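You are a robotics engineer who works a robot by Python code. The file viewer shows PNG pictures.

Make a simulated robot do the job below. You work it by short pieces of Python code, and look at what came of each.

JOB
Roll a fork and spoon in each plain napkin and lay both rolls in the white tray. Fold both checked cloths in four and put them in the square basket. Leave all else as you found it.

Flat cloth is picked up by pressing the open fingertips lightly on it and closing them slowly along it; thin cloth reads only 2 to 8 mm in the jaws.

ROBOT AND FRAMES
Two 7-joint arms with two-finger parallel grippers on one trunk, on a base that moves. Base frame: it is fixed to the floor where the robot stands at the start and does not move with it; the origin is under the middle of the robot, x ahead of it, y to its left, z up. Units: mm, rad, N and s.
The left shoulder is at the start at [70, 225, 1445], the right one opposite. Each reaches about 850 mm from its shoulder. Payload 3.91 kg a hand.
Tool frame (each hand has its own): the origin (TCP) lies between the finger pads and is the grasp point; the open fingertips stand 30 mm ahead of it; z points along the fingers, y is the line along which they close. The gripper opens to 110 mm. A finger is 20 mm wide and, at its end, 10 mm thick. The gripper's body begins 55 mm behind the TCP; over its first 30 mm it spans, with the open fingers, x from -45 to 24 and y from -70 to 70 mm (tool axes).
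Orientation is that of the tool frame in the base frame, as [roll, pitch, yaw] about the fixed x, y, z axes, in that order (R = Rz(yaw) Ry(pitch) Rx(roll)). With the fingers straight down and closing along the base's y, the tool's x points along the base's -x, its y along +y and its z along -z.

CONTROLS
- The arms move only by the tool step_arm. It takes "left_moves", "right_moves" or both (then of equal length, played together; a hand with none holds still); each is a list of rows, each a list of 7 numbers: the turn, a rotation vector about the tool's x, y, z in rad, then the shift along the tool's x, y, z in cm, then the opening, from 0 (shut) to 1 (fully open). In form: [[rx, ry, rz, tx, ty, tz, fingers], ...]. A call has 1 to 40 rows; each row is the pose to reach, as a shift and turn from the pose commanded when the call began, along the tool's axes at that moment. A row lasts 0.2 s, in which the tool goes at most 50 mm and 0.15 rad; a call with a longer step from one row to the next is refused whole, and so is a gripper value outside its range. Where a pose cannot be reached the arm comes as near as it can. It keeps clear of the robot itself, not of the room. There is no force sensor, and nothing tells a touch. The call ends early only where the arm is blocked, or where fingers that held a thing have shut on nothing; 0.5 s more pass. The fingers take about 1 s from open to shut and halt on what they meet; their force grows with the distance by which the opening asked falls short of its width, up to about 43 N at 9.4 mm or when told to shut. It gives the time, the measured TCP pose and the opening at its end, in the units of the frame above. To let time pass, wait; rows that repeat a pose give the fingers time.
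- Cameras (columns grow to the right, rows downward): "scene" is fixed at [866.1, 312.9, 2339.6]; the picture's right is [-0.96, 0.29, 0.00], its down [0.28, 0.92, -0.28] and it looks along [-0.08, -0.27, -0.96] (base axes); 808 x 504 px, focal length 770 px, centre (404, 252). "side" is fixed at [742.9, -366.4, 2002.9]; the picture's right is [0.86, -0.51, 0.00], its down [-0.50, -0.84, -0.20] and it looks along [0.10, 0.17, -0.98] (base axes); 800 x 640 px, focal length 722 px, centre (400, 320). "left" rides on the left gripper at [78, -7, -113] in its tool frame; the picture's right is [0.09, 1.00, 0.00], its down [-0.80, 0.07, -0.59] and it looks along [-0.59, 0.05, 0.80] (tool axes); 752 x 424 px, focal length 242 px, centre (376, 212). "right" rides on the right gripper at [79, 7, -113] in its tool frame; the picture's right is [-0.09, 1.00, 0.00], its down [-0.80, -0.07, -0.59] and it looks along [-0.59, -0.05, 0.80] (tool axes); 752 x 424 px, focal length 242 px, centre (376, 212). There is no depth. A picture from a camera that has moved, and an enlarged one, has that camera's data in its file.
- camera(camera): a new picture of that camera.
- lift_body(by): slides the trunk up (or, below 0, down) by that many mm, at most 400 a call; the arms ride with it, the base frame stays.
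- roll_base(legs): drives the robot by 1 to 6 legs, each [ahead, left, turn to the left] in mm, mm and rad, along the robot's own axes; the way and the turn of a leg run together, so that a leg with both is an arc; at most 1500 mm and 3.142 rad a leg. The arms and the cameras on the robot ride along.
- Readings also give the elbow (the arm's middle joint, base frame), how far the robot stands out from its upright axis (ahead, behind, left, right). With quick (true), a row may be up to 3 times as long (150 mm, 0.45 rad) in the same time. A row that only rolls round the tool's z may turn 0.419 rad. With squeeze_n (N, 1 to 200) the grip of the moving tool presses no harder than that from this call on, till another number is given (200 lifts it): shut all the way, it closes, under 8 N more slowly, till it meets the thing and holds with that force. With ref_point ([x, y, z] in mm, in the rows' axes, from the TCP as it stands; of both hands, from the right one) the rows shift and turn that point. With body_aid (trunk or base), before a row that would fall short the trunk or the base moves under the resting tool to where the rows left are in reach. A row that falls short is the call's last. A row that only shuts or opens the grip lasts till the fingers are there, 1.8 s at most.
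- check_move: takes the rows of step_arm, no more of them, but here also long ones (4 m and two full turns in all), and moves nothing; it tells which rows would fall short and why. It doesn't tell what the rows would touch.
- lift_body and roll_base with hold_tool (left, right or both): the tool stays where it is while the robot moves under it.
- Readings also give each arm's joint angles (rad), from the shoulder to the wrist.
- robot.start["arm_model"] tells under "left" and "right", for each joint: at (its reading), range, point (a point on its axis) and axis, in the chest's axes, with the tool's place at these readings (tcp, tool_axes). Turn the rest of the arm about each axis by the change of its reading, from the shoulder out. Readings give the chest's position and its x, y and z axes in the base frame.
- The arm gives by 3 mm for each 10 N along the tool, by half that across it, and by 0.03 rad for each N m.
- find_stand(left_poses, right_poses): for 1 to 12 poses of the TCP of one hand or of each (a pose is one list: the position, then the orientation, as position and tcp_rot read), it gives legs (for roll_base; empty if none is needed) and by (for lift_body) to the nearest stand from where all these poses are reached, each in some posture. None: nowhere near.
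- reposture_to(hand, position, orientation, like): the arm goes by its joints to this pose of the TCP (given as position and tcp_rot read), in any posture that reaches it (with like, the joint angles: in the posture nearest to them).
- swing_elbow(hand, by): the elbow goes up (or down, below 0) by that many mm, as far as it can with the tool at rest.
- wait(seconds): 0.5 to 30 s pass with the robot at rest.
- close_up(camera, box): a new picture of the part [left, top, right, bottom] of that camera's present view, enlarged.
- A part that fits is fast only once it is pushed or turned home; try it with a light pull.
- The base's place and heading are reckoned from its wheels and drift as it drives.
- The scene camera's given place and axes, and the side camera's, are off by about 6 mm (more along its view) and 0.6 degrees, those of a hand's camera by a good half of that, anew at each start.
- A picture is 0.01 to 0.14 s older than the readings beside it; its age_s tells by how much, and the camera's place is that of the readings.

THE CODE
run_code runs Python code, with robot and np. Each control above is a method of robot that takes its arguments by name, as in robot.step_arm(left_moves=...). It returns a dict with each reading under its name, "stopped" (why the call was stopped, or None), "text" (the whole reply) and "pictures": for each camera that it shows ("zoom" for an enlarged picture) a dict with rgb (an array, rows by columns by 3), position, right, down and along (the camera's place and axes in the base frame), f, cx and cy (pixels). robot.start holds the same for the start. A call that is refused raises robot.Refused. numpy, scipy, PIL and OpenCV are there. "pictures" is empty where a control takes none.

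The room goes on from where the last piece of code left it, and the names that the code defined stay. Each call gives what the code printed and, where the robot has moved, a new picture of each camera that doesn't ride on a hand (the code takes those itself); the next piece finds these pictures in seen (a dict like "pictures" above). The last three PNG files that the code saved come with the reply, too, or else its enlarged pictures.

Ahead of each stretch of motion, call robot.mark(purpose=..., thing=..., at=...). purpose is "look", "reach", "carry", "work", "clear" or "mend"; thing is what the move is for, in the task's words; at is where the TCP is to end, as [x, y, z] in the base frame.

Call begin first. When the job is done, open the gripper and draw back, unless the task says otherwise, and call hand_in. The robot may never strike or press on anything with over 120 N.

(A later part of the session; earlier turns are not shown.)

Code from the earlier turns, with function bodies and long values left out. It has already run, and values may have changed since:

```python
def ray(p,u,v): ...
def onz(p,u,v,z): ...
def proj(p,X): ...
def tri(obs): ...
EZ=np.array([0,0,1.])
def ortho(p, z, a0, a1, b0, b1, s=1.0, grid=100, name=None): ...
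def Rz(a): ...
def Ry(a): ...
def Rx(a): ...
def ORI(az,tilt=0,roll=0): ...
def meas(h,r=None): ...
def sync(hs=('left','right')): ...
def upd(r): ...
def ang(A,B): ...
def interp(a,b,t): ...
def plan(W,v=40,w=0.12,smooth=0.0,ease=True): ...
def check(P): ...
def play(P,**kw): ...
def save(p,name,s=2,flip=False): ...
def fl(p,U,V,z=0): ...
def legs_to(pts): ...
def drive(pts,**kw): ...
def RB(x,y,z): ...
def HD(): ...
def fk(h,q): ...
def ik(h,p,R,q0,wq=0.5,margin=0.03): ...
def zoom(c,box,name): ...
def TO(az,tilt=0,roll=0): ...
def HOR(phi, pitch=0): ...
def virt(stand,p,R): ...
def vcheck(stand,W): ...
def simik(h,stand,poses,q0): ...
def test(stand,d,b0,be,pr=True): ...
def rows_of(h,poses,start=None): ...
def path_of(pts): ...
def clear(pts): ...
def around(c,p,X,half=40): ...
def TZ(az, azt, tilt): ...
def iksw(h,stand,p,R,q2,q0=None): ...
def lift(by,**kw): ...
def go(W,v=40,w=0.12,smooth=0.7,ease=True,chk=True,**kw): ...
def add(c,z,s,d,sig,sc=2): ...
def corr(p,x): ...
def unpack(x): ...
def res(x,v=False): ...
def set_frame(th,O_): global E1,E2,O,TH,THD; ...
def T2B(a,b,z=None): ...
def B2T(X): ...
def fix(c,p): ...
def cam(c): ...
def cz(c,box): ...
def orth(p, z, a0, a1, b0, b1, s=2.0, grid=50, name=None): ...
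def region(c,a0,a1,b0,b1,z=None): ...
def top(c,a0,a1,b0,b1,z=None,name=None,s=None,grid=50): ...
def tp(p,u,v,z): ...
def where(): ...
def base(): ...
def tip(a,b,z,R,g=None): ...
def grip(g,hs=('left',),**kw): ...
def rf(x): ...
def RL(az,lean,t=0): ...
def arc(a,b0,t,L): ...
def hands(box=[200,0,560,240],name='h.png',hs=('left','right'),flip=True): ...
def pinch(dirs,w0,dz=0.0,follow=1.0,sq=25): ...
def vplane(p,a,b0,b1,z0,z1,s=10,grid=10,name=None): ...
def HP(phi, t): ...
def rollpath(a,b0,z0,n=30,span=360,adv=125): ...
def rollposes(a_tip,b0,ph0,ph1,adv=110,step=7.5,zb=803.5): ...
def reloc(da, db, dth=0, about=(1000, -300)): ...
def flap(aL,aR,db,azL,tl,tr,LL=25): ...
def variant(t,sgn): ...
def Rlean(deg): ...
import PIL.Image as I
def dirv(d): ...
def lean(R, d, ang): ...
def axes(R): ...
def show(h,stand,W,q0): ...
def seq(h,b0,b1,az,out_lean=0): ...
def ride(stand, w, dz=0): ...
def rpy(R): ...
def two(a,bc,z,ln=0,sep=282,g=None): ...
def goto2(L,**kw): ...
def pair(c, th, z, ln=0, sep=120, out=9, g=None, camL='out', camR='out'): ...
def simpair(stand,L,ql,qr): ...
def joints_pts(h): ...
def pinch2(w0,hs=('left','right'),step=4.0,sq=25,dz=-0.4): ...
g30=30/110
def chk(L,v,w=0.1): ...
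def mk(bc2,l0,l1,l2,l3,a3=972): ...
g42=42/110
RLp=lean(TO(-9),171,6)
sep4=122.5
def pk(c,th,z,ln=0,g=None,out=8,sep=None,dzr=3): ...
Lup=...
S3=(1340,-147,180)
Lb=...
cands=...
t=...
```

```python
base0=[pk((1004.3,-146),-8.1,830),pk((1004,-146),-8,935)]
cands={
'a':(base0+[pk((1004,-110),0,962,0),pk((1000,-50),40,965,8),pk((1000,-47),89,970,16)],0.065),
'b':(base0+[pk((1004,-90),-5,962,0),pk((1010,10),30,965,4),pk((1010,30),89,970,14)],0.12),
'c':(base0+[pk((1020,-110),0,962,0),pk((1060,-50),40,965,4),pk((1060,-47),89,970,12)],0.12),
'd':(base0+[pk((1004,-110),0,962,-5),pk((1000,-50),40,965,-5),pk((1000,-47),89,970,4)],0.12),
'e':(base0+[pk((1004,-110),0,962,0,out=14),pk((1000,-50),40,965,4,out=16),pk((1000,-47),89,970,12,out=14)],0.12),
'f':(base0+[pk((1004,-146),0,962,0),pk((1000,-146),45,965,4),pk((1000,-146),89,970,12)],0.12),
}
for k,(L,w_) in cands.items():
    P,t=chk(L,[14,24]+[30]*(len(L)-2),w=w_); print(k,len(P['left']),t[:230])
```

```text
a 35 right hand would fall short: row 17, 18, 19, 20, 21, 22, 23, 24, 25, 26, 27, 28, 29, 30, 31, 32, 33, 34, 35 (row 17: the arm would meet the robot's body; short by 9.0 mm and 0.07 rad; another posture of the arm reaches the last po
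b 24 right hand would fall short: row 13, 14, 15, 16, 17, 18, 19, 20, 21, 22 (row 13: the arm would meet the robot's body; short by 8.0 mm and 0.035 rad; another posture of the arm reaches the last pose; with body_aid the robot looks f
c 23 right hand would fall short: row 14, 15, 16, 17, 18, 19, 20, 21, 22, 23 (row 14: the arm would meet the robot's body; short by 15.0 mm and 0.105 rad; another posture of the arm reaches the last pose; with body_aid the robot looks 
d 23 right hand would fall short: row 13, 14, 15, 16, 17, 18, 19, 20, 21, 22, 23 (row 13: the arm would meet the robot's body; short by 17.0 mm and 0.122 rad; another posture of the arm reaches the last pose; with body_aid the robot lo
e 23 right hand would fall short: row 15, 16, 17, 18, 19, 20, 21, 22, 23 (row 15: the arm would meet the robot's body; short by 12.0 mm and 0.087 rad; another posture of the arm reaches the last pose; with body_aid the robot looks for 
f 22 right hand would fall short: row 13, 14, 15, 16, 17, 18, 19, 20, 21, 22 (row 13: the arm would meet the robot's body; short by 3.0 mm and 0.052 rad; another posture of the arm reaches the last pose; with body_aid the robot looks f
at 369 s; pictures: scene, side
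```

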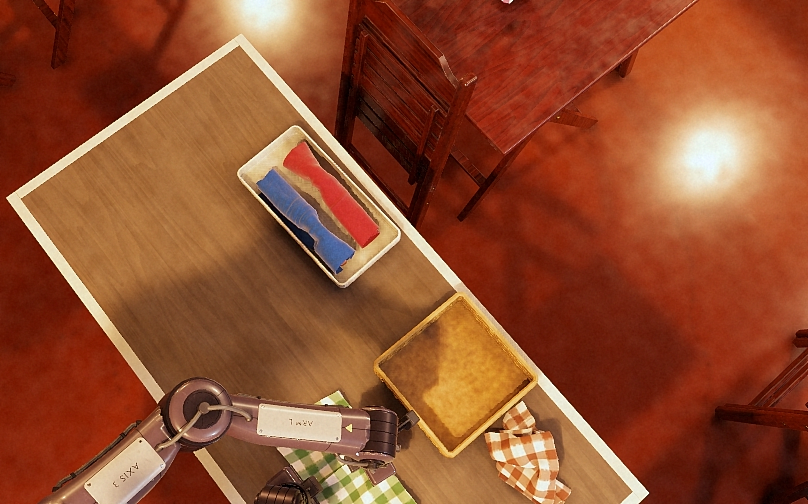

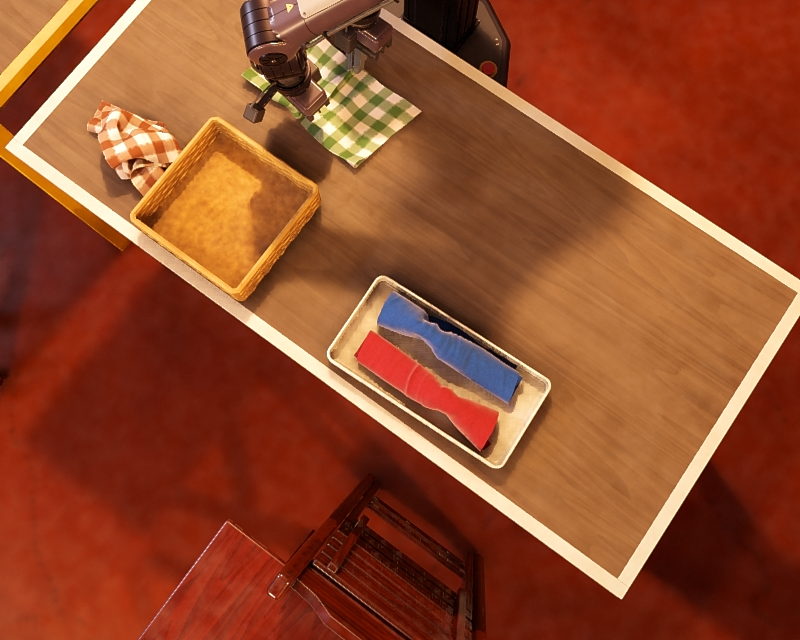

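```python
for dzc in [60,100]:
    L=[pk((1004.3,-146),-8.1,815),pk((1004,-146),-8,935-dzc),pk((1004,-110),0,962-dzc,0),pk((1000,-50),40,965-dzc,6),pk((1000,-47),89,970-dzc,14),pk((980,-47),89,1022-dzc,16)]
    P,t=chk(L,[14,24,30,30,30,30],w=0.12); print(dzc,len(P['left']),t[:230])
for A_,cz_ in [(1320,1419),(1300,1419),(1300,1459),(1280,1459)]:
    print(A_,cz_,end=' '); vcheck((A_,-147,180,cz_),{'left':[x[0][:2] for x in Lb],'right':[x[1][:2] for x in Lb]})
    print(vcheck((A_,-147,180,cz_),{'left':[x[0][:2] for x in Lb],'right':[x[1][:2] for x in Lb]})[:200])
```

```text
60 22 right hand would fall short: row 22 (row 22: the arm would meet the robot's body; short by 12.0 mm and 0.0 rad; another posture of the arm reaches the last pose; with body_aid the robot looks for a place from which the rows are in
100 20 every row is in reach
1320 1419 every row is in reach
1300 1419 every row is in reach
1300 1459 every row is in reach
1280 1459 every row is in reach
at 369 s; pictures: scene, side
```

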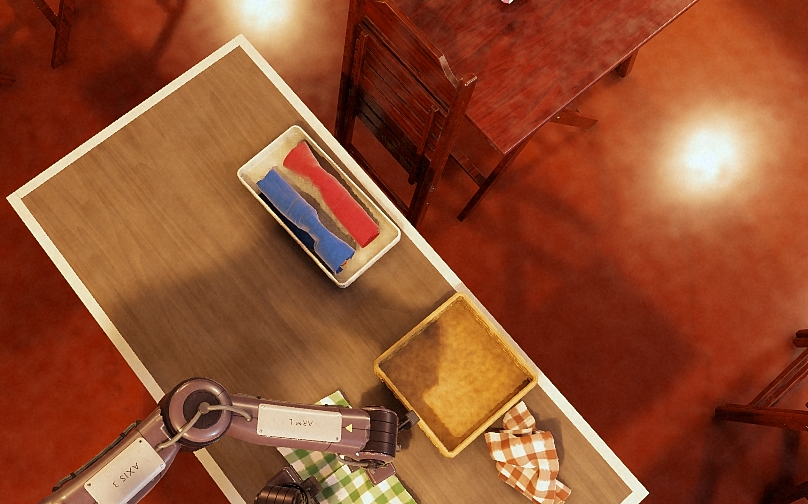

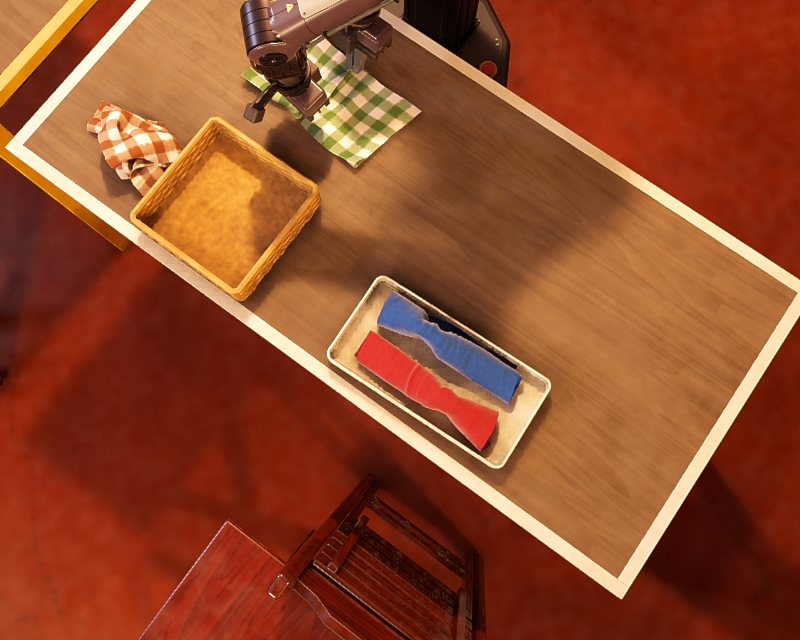

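```python
robot.mark(purpose='work',thing='green checked cloth',at=[float(x) for x in T2B(944,-137,992)])
goto2([pk((1004.3,-146),-8.1,825),pk((1004,-146),-8,876)],v=[12,20])
lift(82)
where()
hands([200,0,560,260])
L=[pk((1004,-110),3,968,0),pk((1000,-55),42,975,6),pk((995,-47),89,990,14),pk((975,-47),89,1022,17)]
P,t=chk(L,30,w=0.12); print(len(P['left']),t[:230])
```

```text
left TCP [ 939.  -137.6  986.7] tip [ 943.1 -138.2  957. ] err [0. 0. 0.] w 2.5 q [1.29, 0.32, -1.78, 1.18, -1.3, -0.05, -0.83] elb [1078.6 -334.6 1357. ]
right TCP [1068.6 -154.9  989.7] tip [1064.5 -154.3  960. ] err [0. 0. 0.] w 2.8 q [0.22, -0.09, -1.1, 1.5, 0.4, -1.64, 0.83] elb [1289.1  142.  1155. ]
t 372.0 base [1432.1  -38.9 -181.1] chest z 1441.9 None
17 every row is in reach
at 373 s; pictures: scene, side, h.png
```

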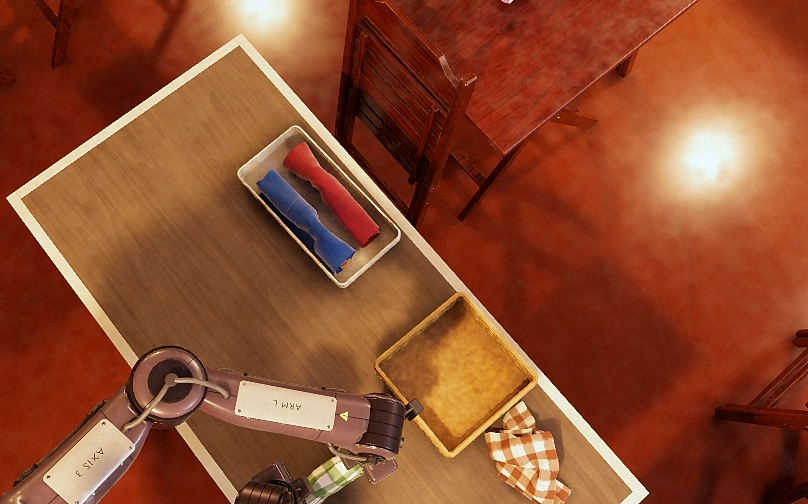

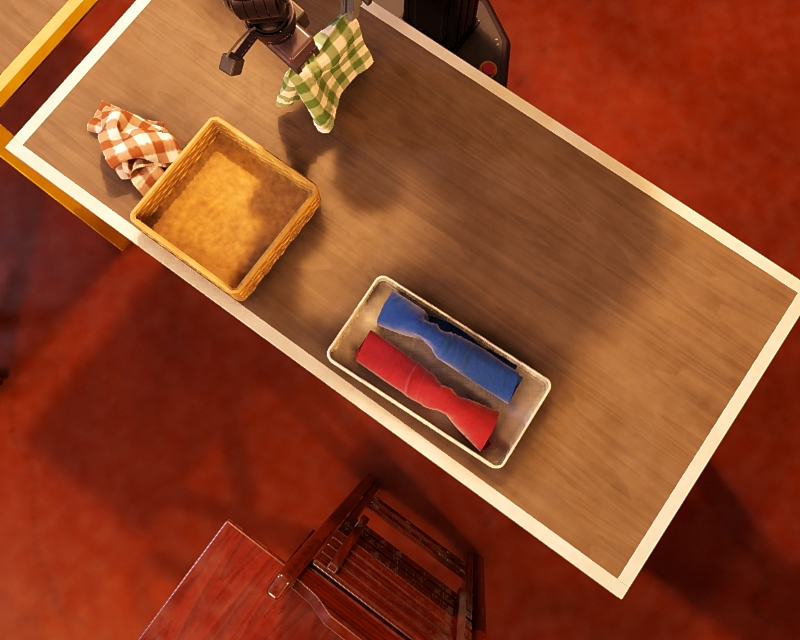

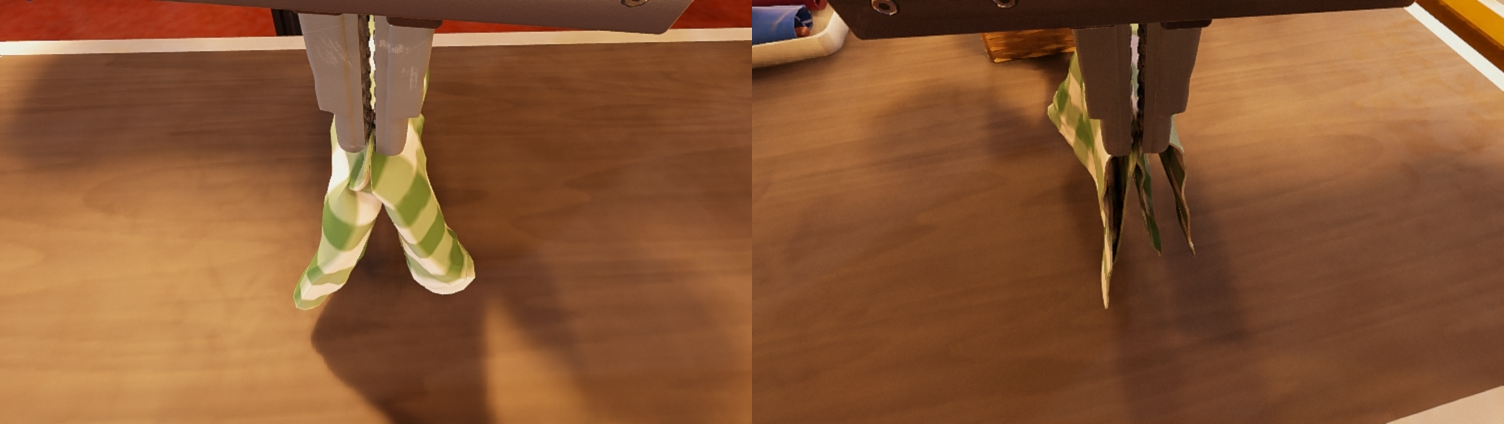

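```python
S3=(1283,-139,180)
robot.mark(purpose='carry',thing='green checked cloth',at=[float(x) for x in T2B(830,-200,1052)])
play(P)
where()
print(clear([S3]))
drive([S3])
where()
pl=cam('left'); pr=cam('right')
orth(pl,855,570,860,-300,0,s=3,grid=20,name='ol.png')
orth(pr,855,570,860,-300,0,s=3,grid=20,name='or.png')
```

```text
left TCP [ 981.8 -111.7 1051.2] tip [ 973.2 -107.5 1022.8] err [-0.8  0.9  0.8] w 2.5 q [1.09, 0.66, -1.47, 1.88, -1.19, -0.62, 1.02] elb [1133.4 -429.5 1328. ]
right TCP [ 985.    18.  1053.5] tip [ 976.2   14.  1025.1] err [ 0.1 -0.2  0.1] w 2.8 q [-0.05, -0.04, -0.3, 1.93, -0.52, -1.57, -0.78] elb [1360.5  169.  1141. ]
t 378.2 base [1432.1  -38.9 -181.1] chest z 1441.1 None
legNR 801; legFR 1005; legNL 316; D2foot 1685; chair3 1721; chair1 898; yleg 439; [1283. -139. -180.]
None
legs [[148.13, 101.56, 0.02]]
base [1288.6 -143.  -180.1] None
left TCP [ 836.3 -221.3 1051. ] tip [ 827.8 -217.3 1022.5] err [0. 0. 0.] w 2.5 q [1.09, 0.66, -1.47, 1.88, -1.19, -0.62, 1.02] elb [ 995.4 -536.2 1328. ]
right TCP [ 836.8  -91.8 1053.5] tip [ 828.2  -96.  1025.1] err [0. 0. 0.] w 2.8 q [-0.05, -0.04, -0.3, 1.93, -0.52, -1.57, -0.78] elb [1210.6   67.7 1141. ]
t 380.6 base [1288.6 -143.  -180.1] chest z 1441.1 None
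at 381 s; pictures: scene, side, ol.png, or.png
```

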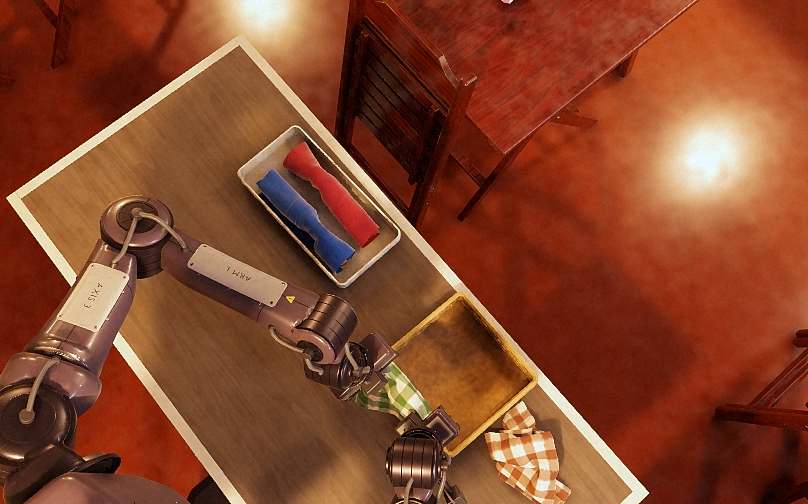

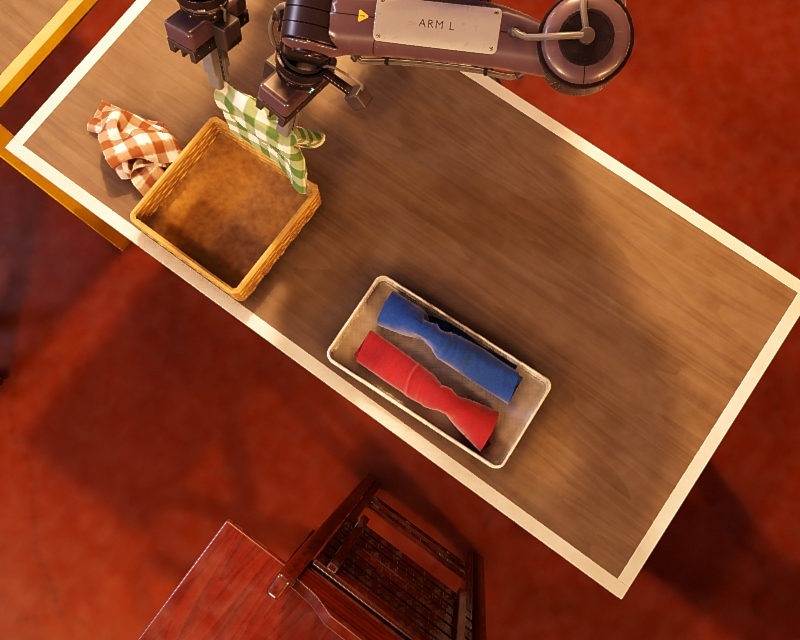

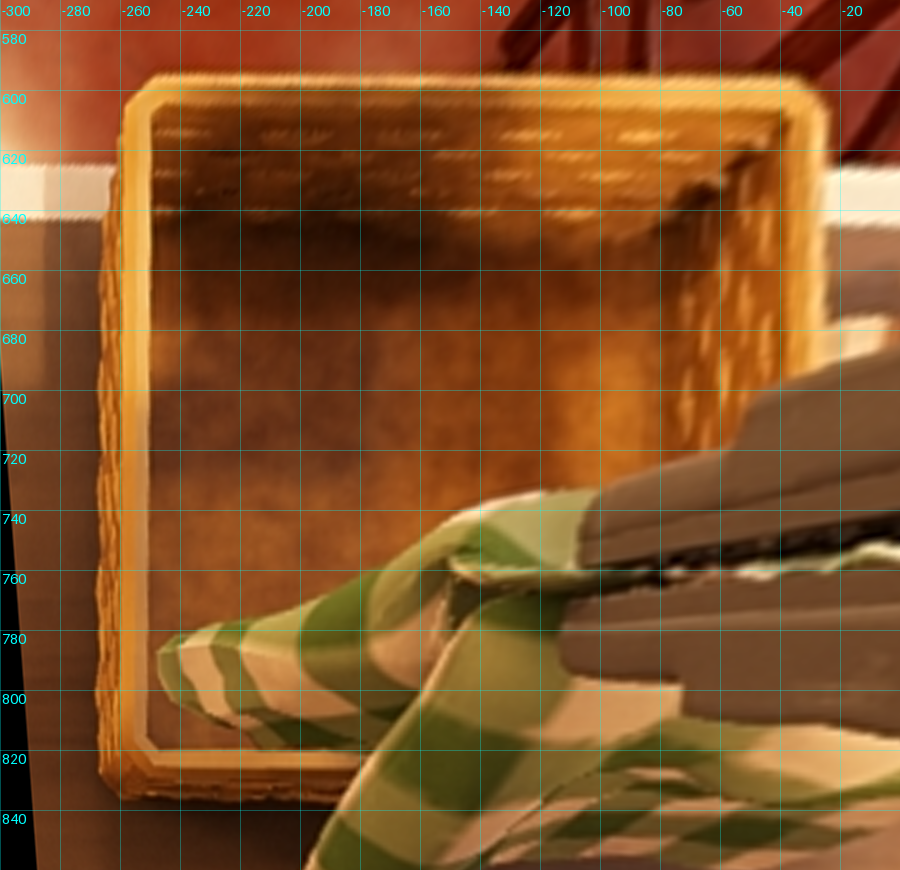

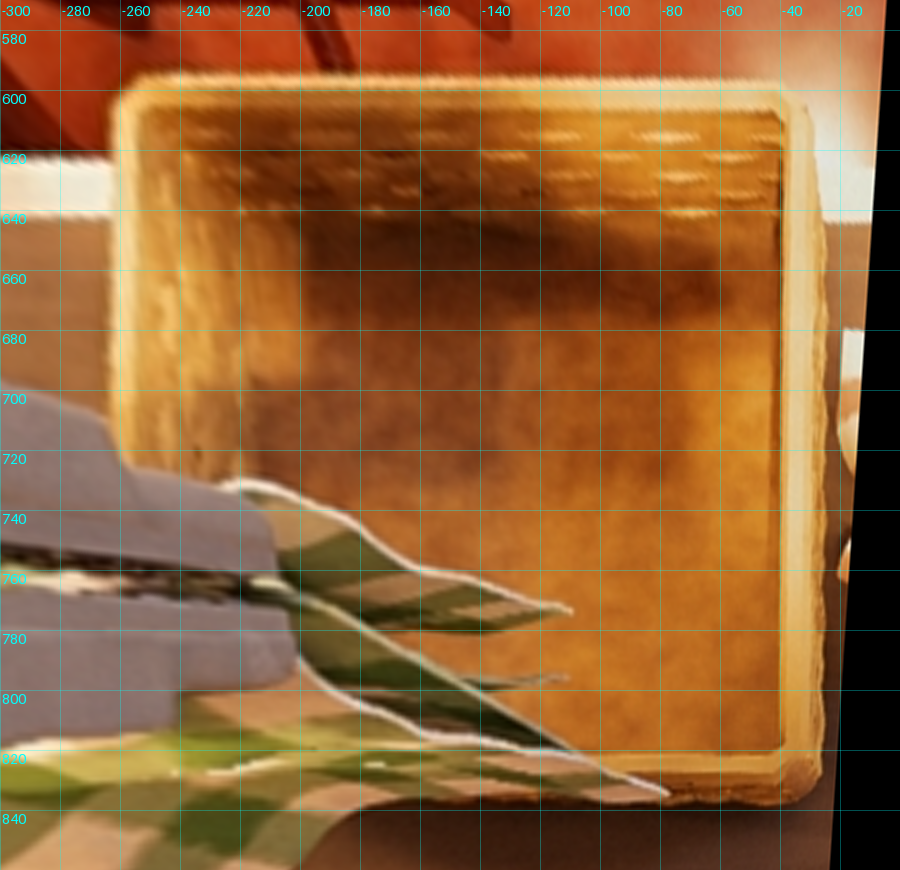

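```python
bb=-135
Lb1=[pk((720,-142),90,1027,20),pk((570,bb),90,1024,25),pk((552,bb),90,1005,26),pk((556,bb),90,972,26)]
Lb2=[pk((620,bb),90,948,24),pk((682,bb),90,882,21),pk((722,bb),90,840,18),pk((774,bb),90,824,16)]
P,t=chk(Lb1+Lb2,30,w=0.12); print(len(P['left']),t[:230])
if t.startswith('every'):
    robot.mark(purpose='carry',thing='green checked cloth',at=[float(x) for x in T2B(570,-200,1000)])
    goto2(Lb1,v=[30,30,16,14])
    where()
    hands([150,0,610,280])
```

```text
21 every row is in reach
left TCP [ 565.8 -197.6  998. ] tip [ 552.8 -193.5  971.3] err [-3.2  2.8 -0.7] w 2.5 q [1.2, -0.05, -1.53, 0.34, -0.75, -0.17, 0.23] elb [ 938.  -332.6 1333. ]
right TCP [ 568.   -68.8 1001.7] tip [555.1 -72.9 974.9] err [-1.   0.8 -0. ] w 2.8 q [0.77, -0.05, -0.32, 0.7, -0.32, -0.94, -0.99] elb [ 992.9   61.6 1240. ]
t 387.5 base [1288.7 -142.9 -180.1] chest z 1441.0 None
at 388 s; pictures: scene, side, h.png
```

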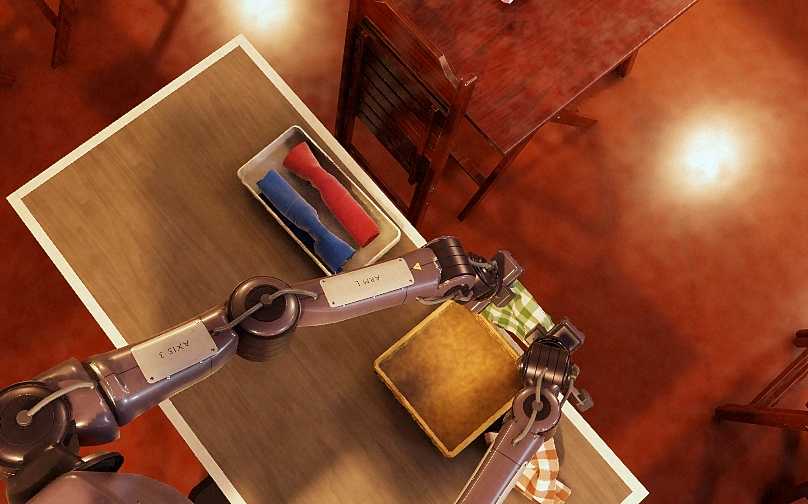

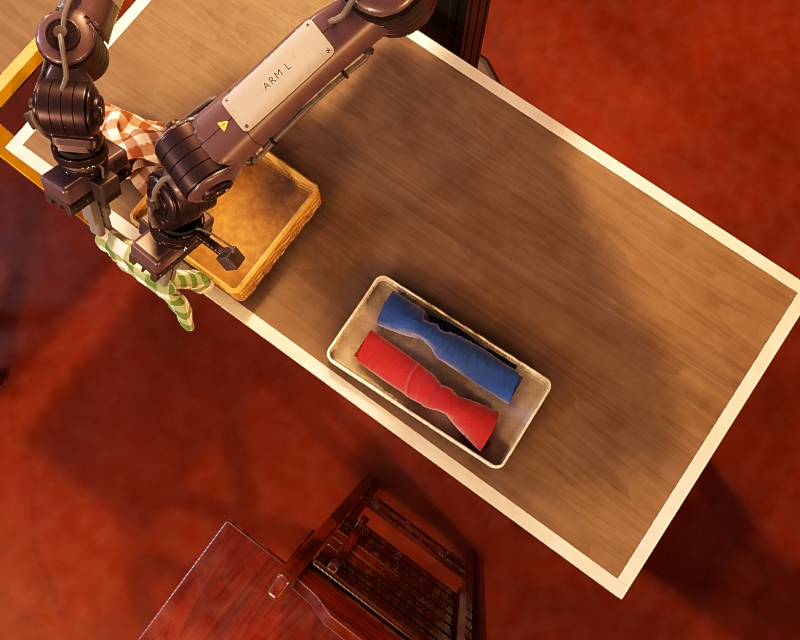

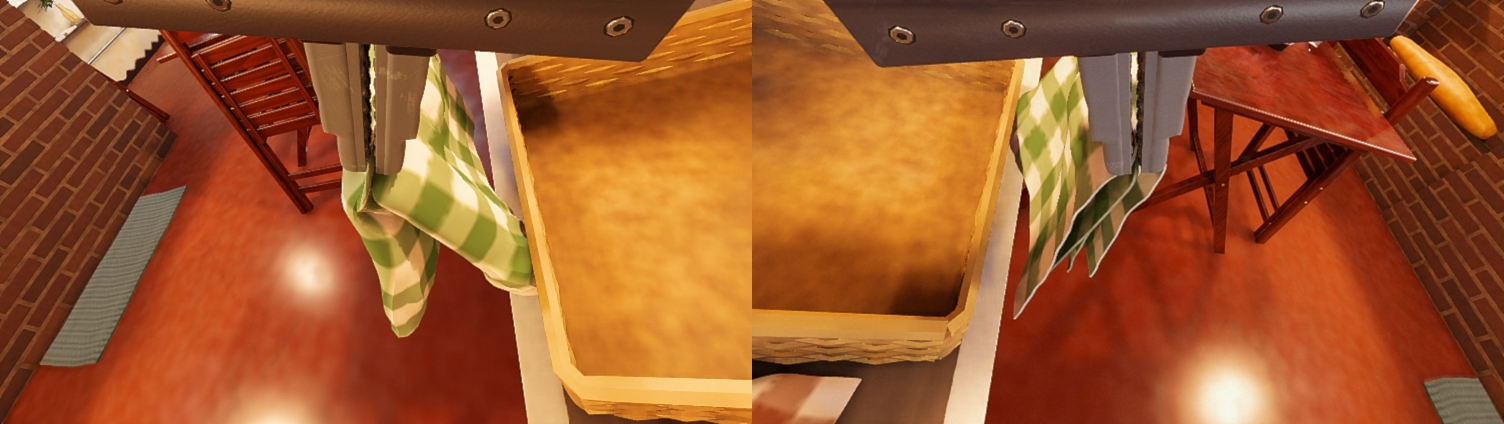

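```python
robot.mark(purpose='carry',thing='green checked cloth',at=[float(x) for x in T2B(782,-200,853)])
goto2(Lb2,v=[16,18,14,12],w=0.1)
where()
hands([150,0,610,280])
q=top('scene',570,860,-300,0,810,name='b2.png',s=3.2,grid=20)
```

```text
left TCP [ 782.9 -200.4  853.3] tip [ 774.7 -196.2  824.8] err [0.7 0.  0.7] w 2.5 q [0.87, 0.35, -1.65, 1.12, -0.62, -0.48, 0.48] elb [ 995.9 -449.8 1254. ]
right TCP [783.1 -68.9 856.1] tip [774.8 -72.9 827.6] err [0.9 0.7 0.5] w 2.8 q [0.16, 0.09, -0.44, 1.21, -0.28, -0.98, -0.88] elb [1148.3  102.3 1148. ]
t 393.5 base [1288.7 -142.9 -180.1] chest z 1440.8 None
at 394 s; pictures: scene, side, h.png, b2.png
```

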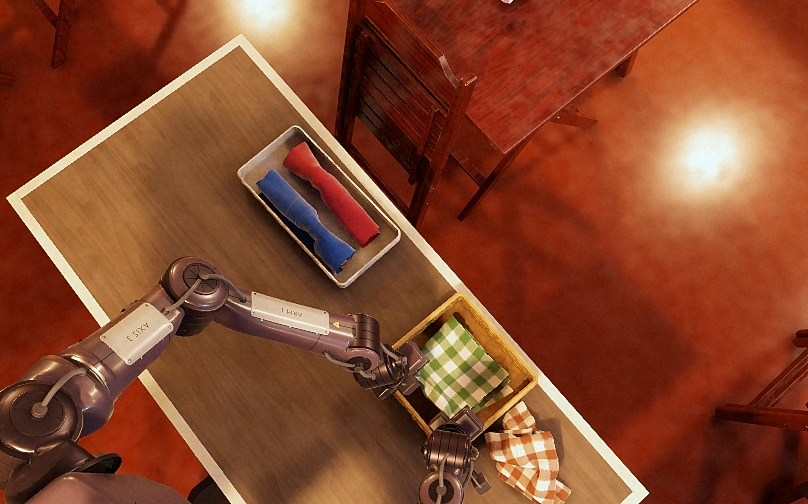

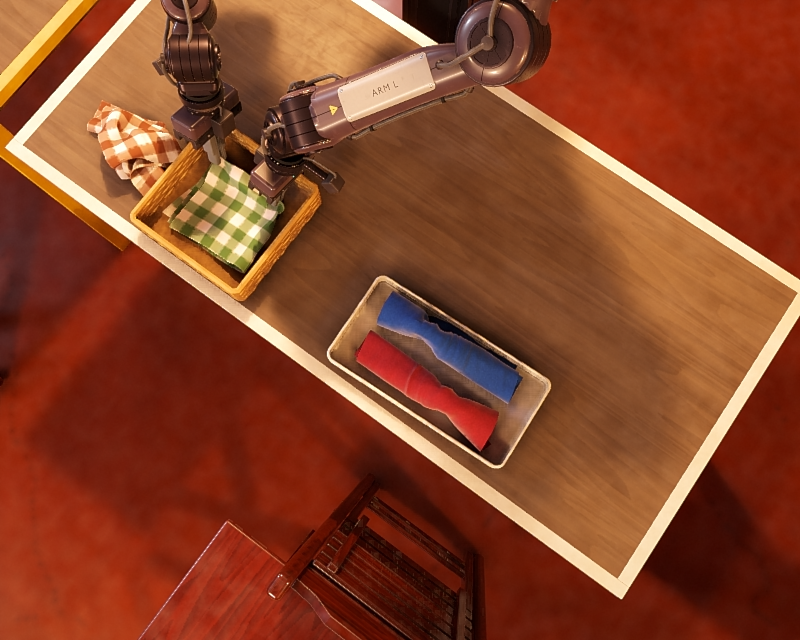

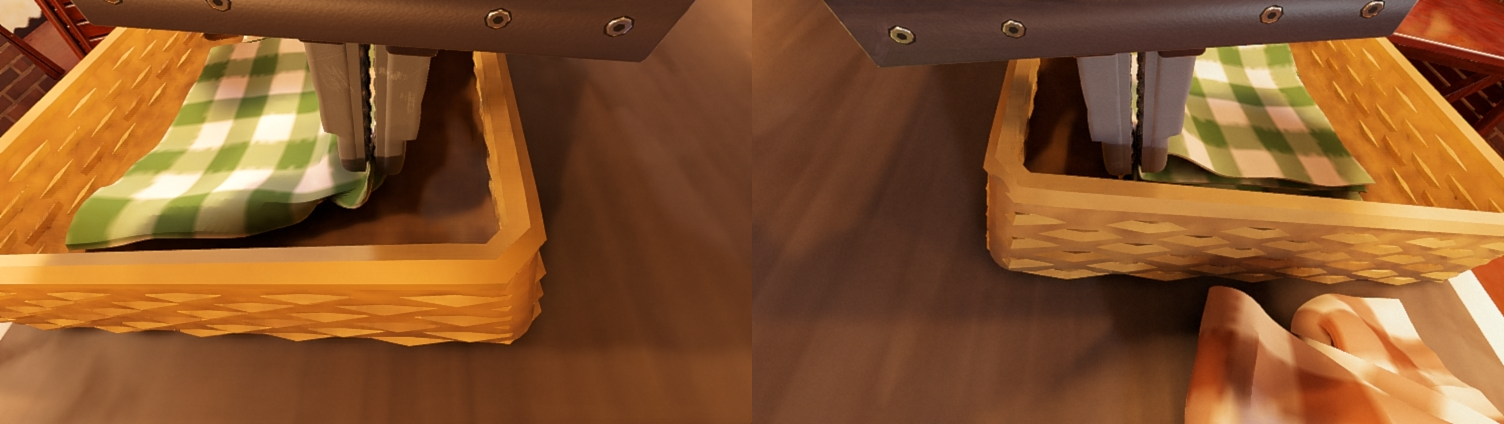

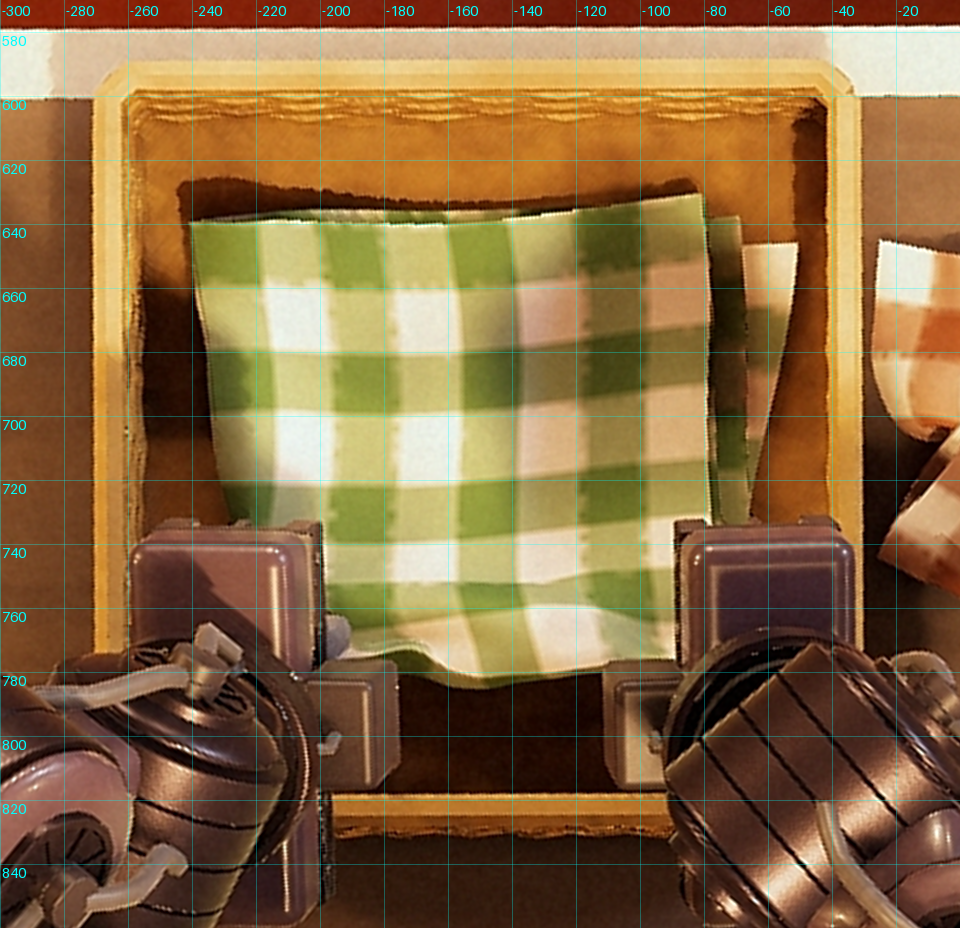

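```python
robot.mark(purpose='clear',thing='green checked cloth',at=[float(x) for x in T2B(790,-200,930)])
g16=16/110
goto2([pk((779,bb),90,817,13)],v=6)
goto2([pk((780,bb),90,817.5,12,g=g16)],v=2,ease=False)
goto2([pk((791,bb),90,820,5,g=g16),pk((792,bb),90,850,5,g=g16),pk((800,bb),90,915,8,g=g30,sep=150)],v=[6,15,25])
where()
hands([150,0,610,280])
q=top('scene',570,860,-300,0,812,name='b2.png',s=3.2,grid=20)
```

```text
left TCP [ 805.6 -214.6  945. ] tip [ 801.4 -210.4  915.6] err [ 1.5 -0.4  0.6] w 30.5 q [0.96, 0.49, -1.48, 1.41, -1.03, -0.48, 0.7] elb [ 990.9 -490.3 1285. ]
right TCP [804.2 -54.9 947.7] tip [800.  -59.1 918.3] err [0.1 0.9 0.3] w 30.8 q [0.08, -0.04, -0.15, 1.52, -0.59, -1.41, -0.83] elb [1171.6   68.8 1144. ]
t 398.1 base [1288.7 -142.9 -180.1] chest z 1440.8 None
at 398 s; pictures: scene, side, h.png, b2.png
```

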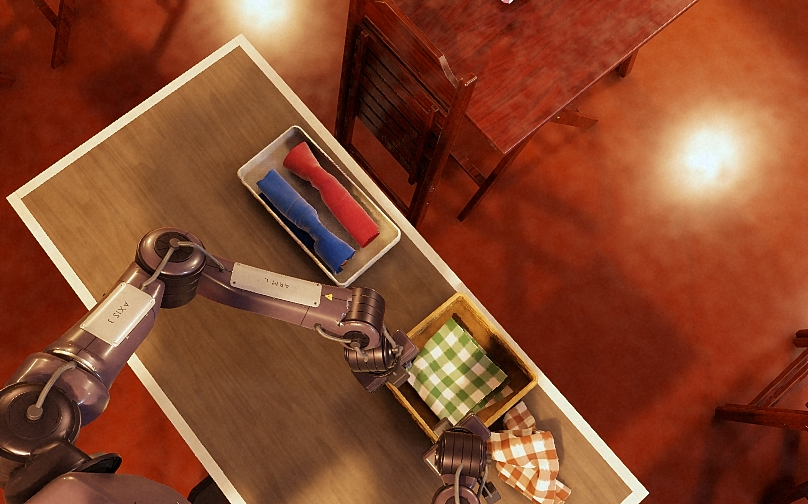

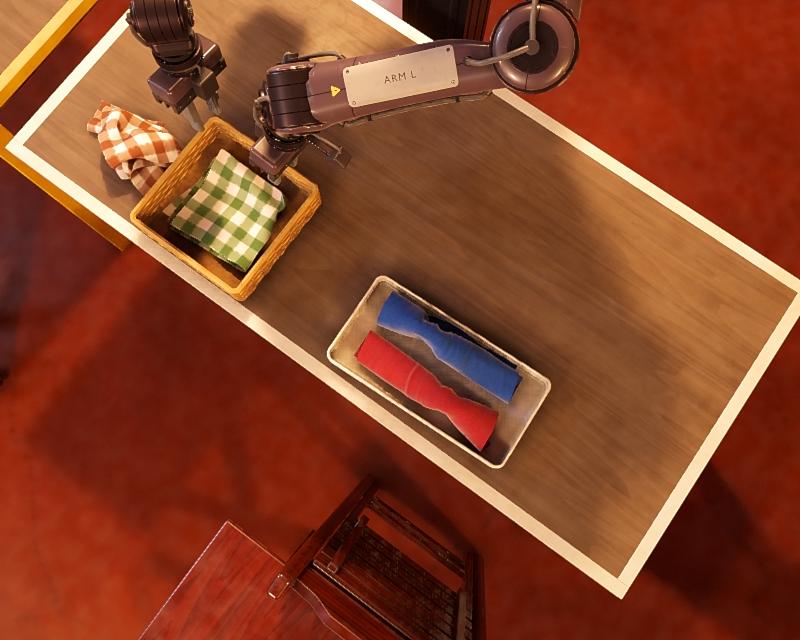

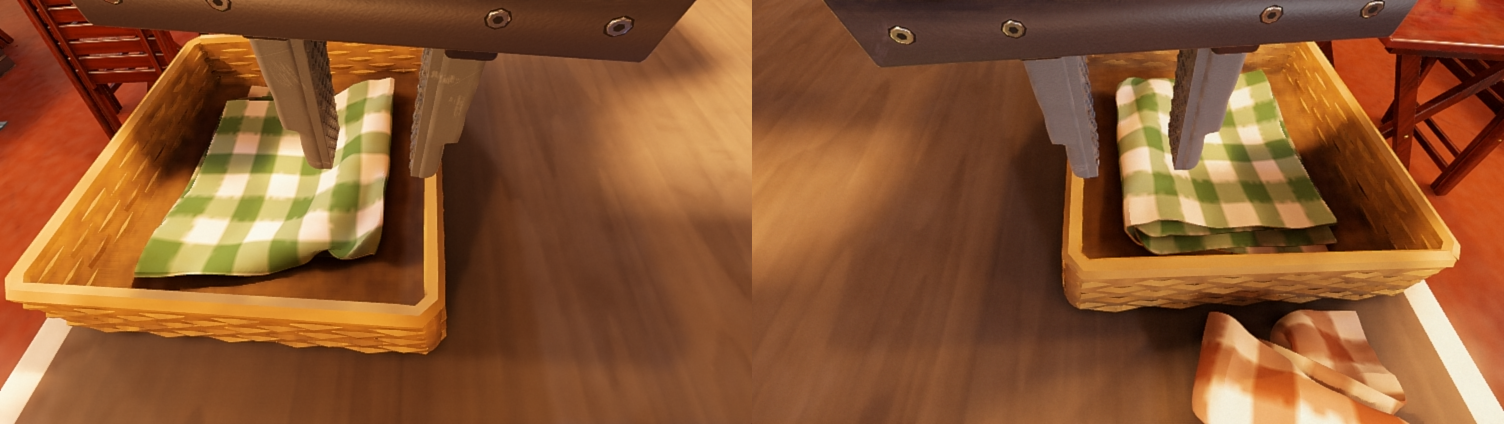

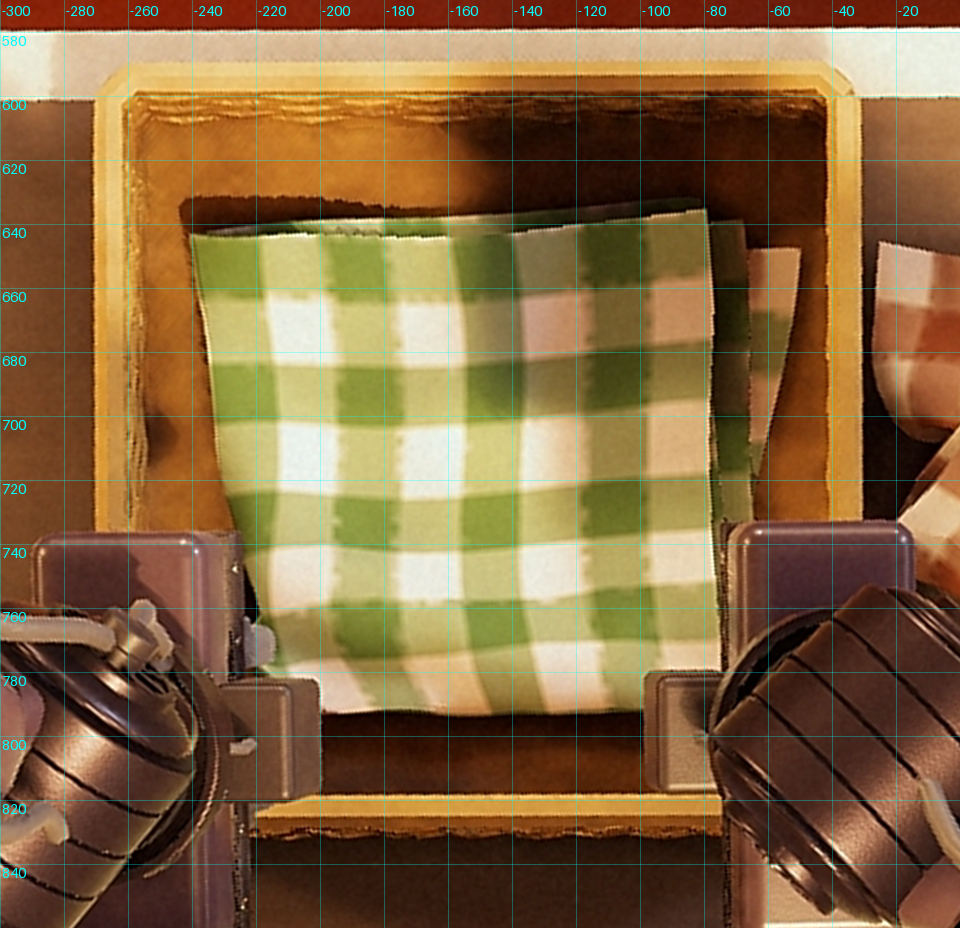

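```python
q=top('side',610,810,-50,210,815,name='o1.png',s=5.5,grid=20)
q=top('scene',610,810,-50,210,815,name='o2.png',s=5.5,grid=20)
z=cz('right',[120,0,330,118]);
I.fromarray(z['rgb'][::-1,::-1]).resize((1504,848),I.LANCZOS).save('a.png')
```

```text
at 398 s; pictures: o1.png, o2.png, a.png
```

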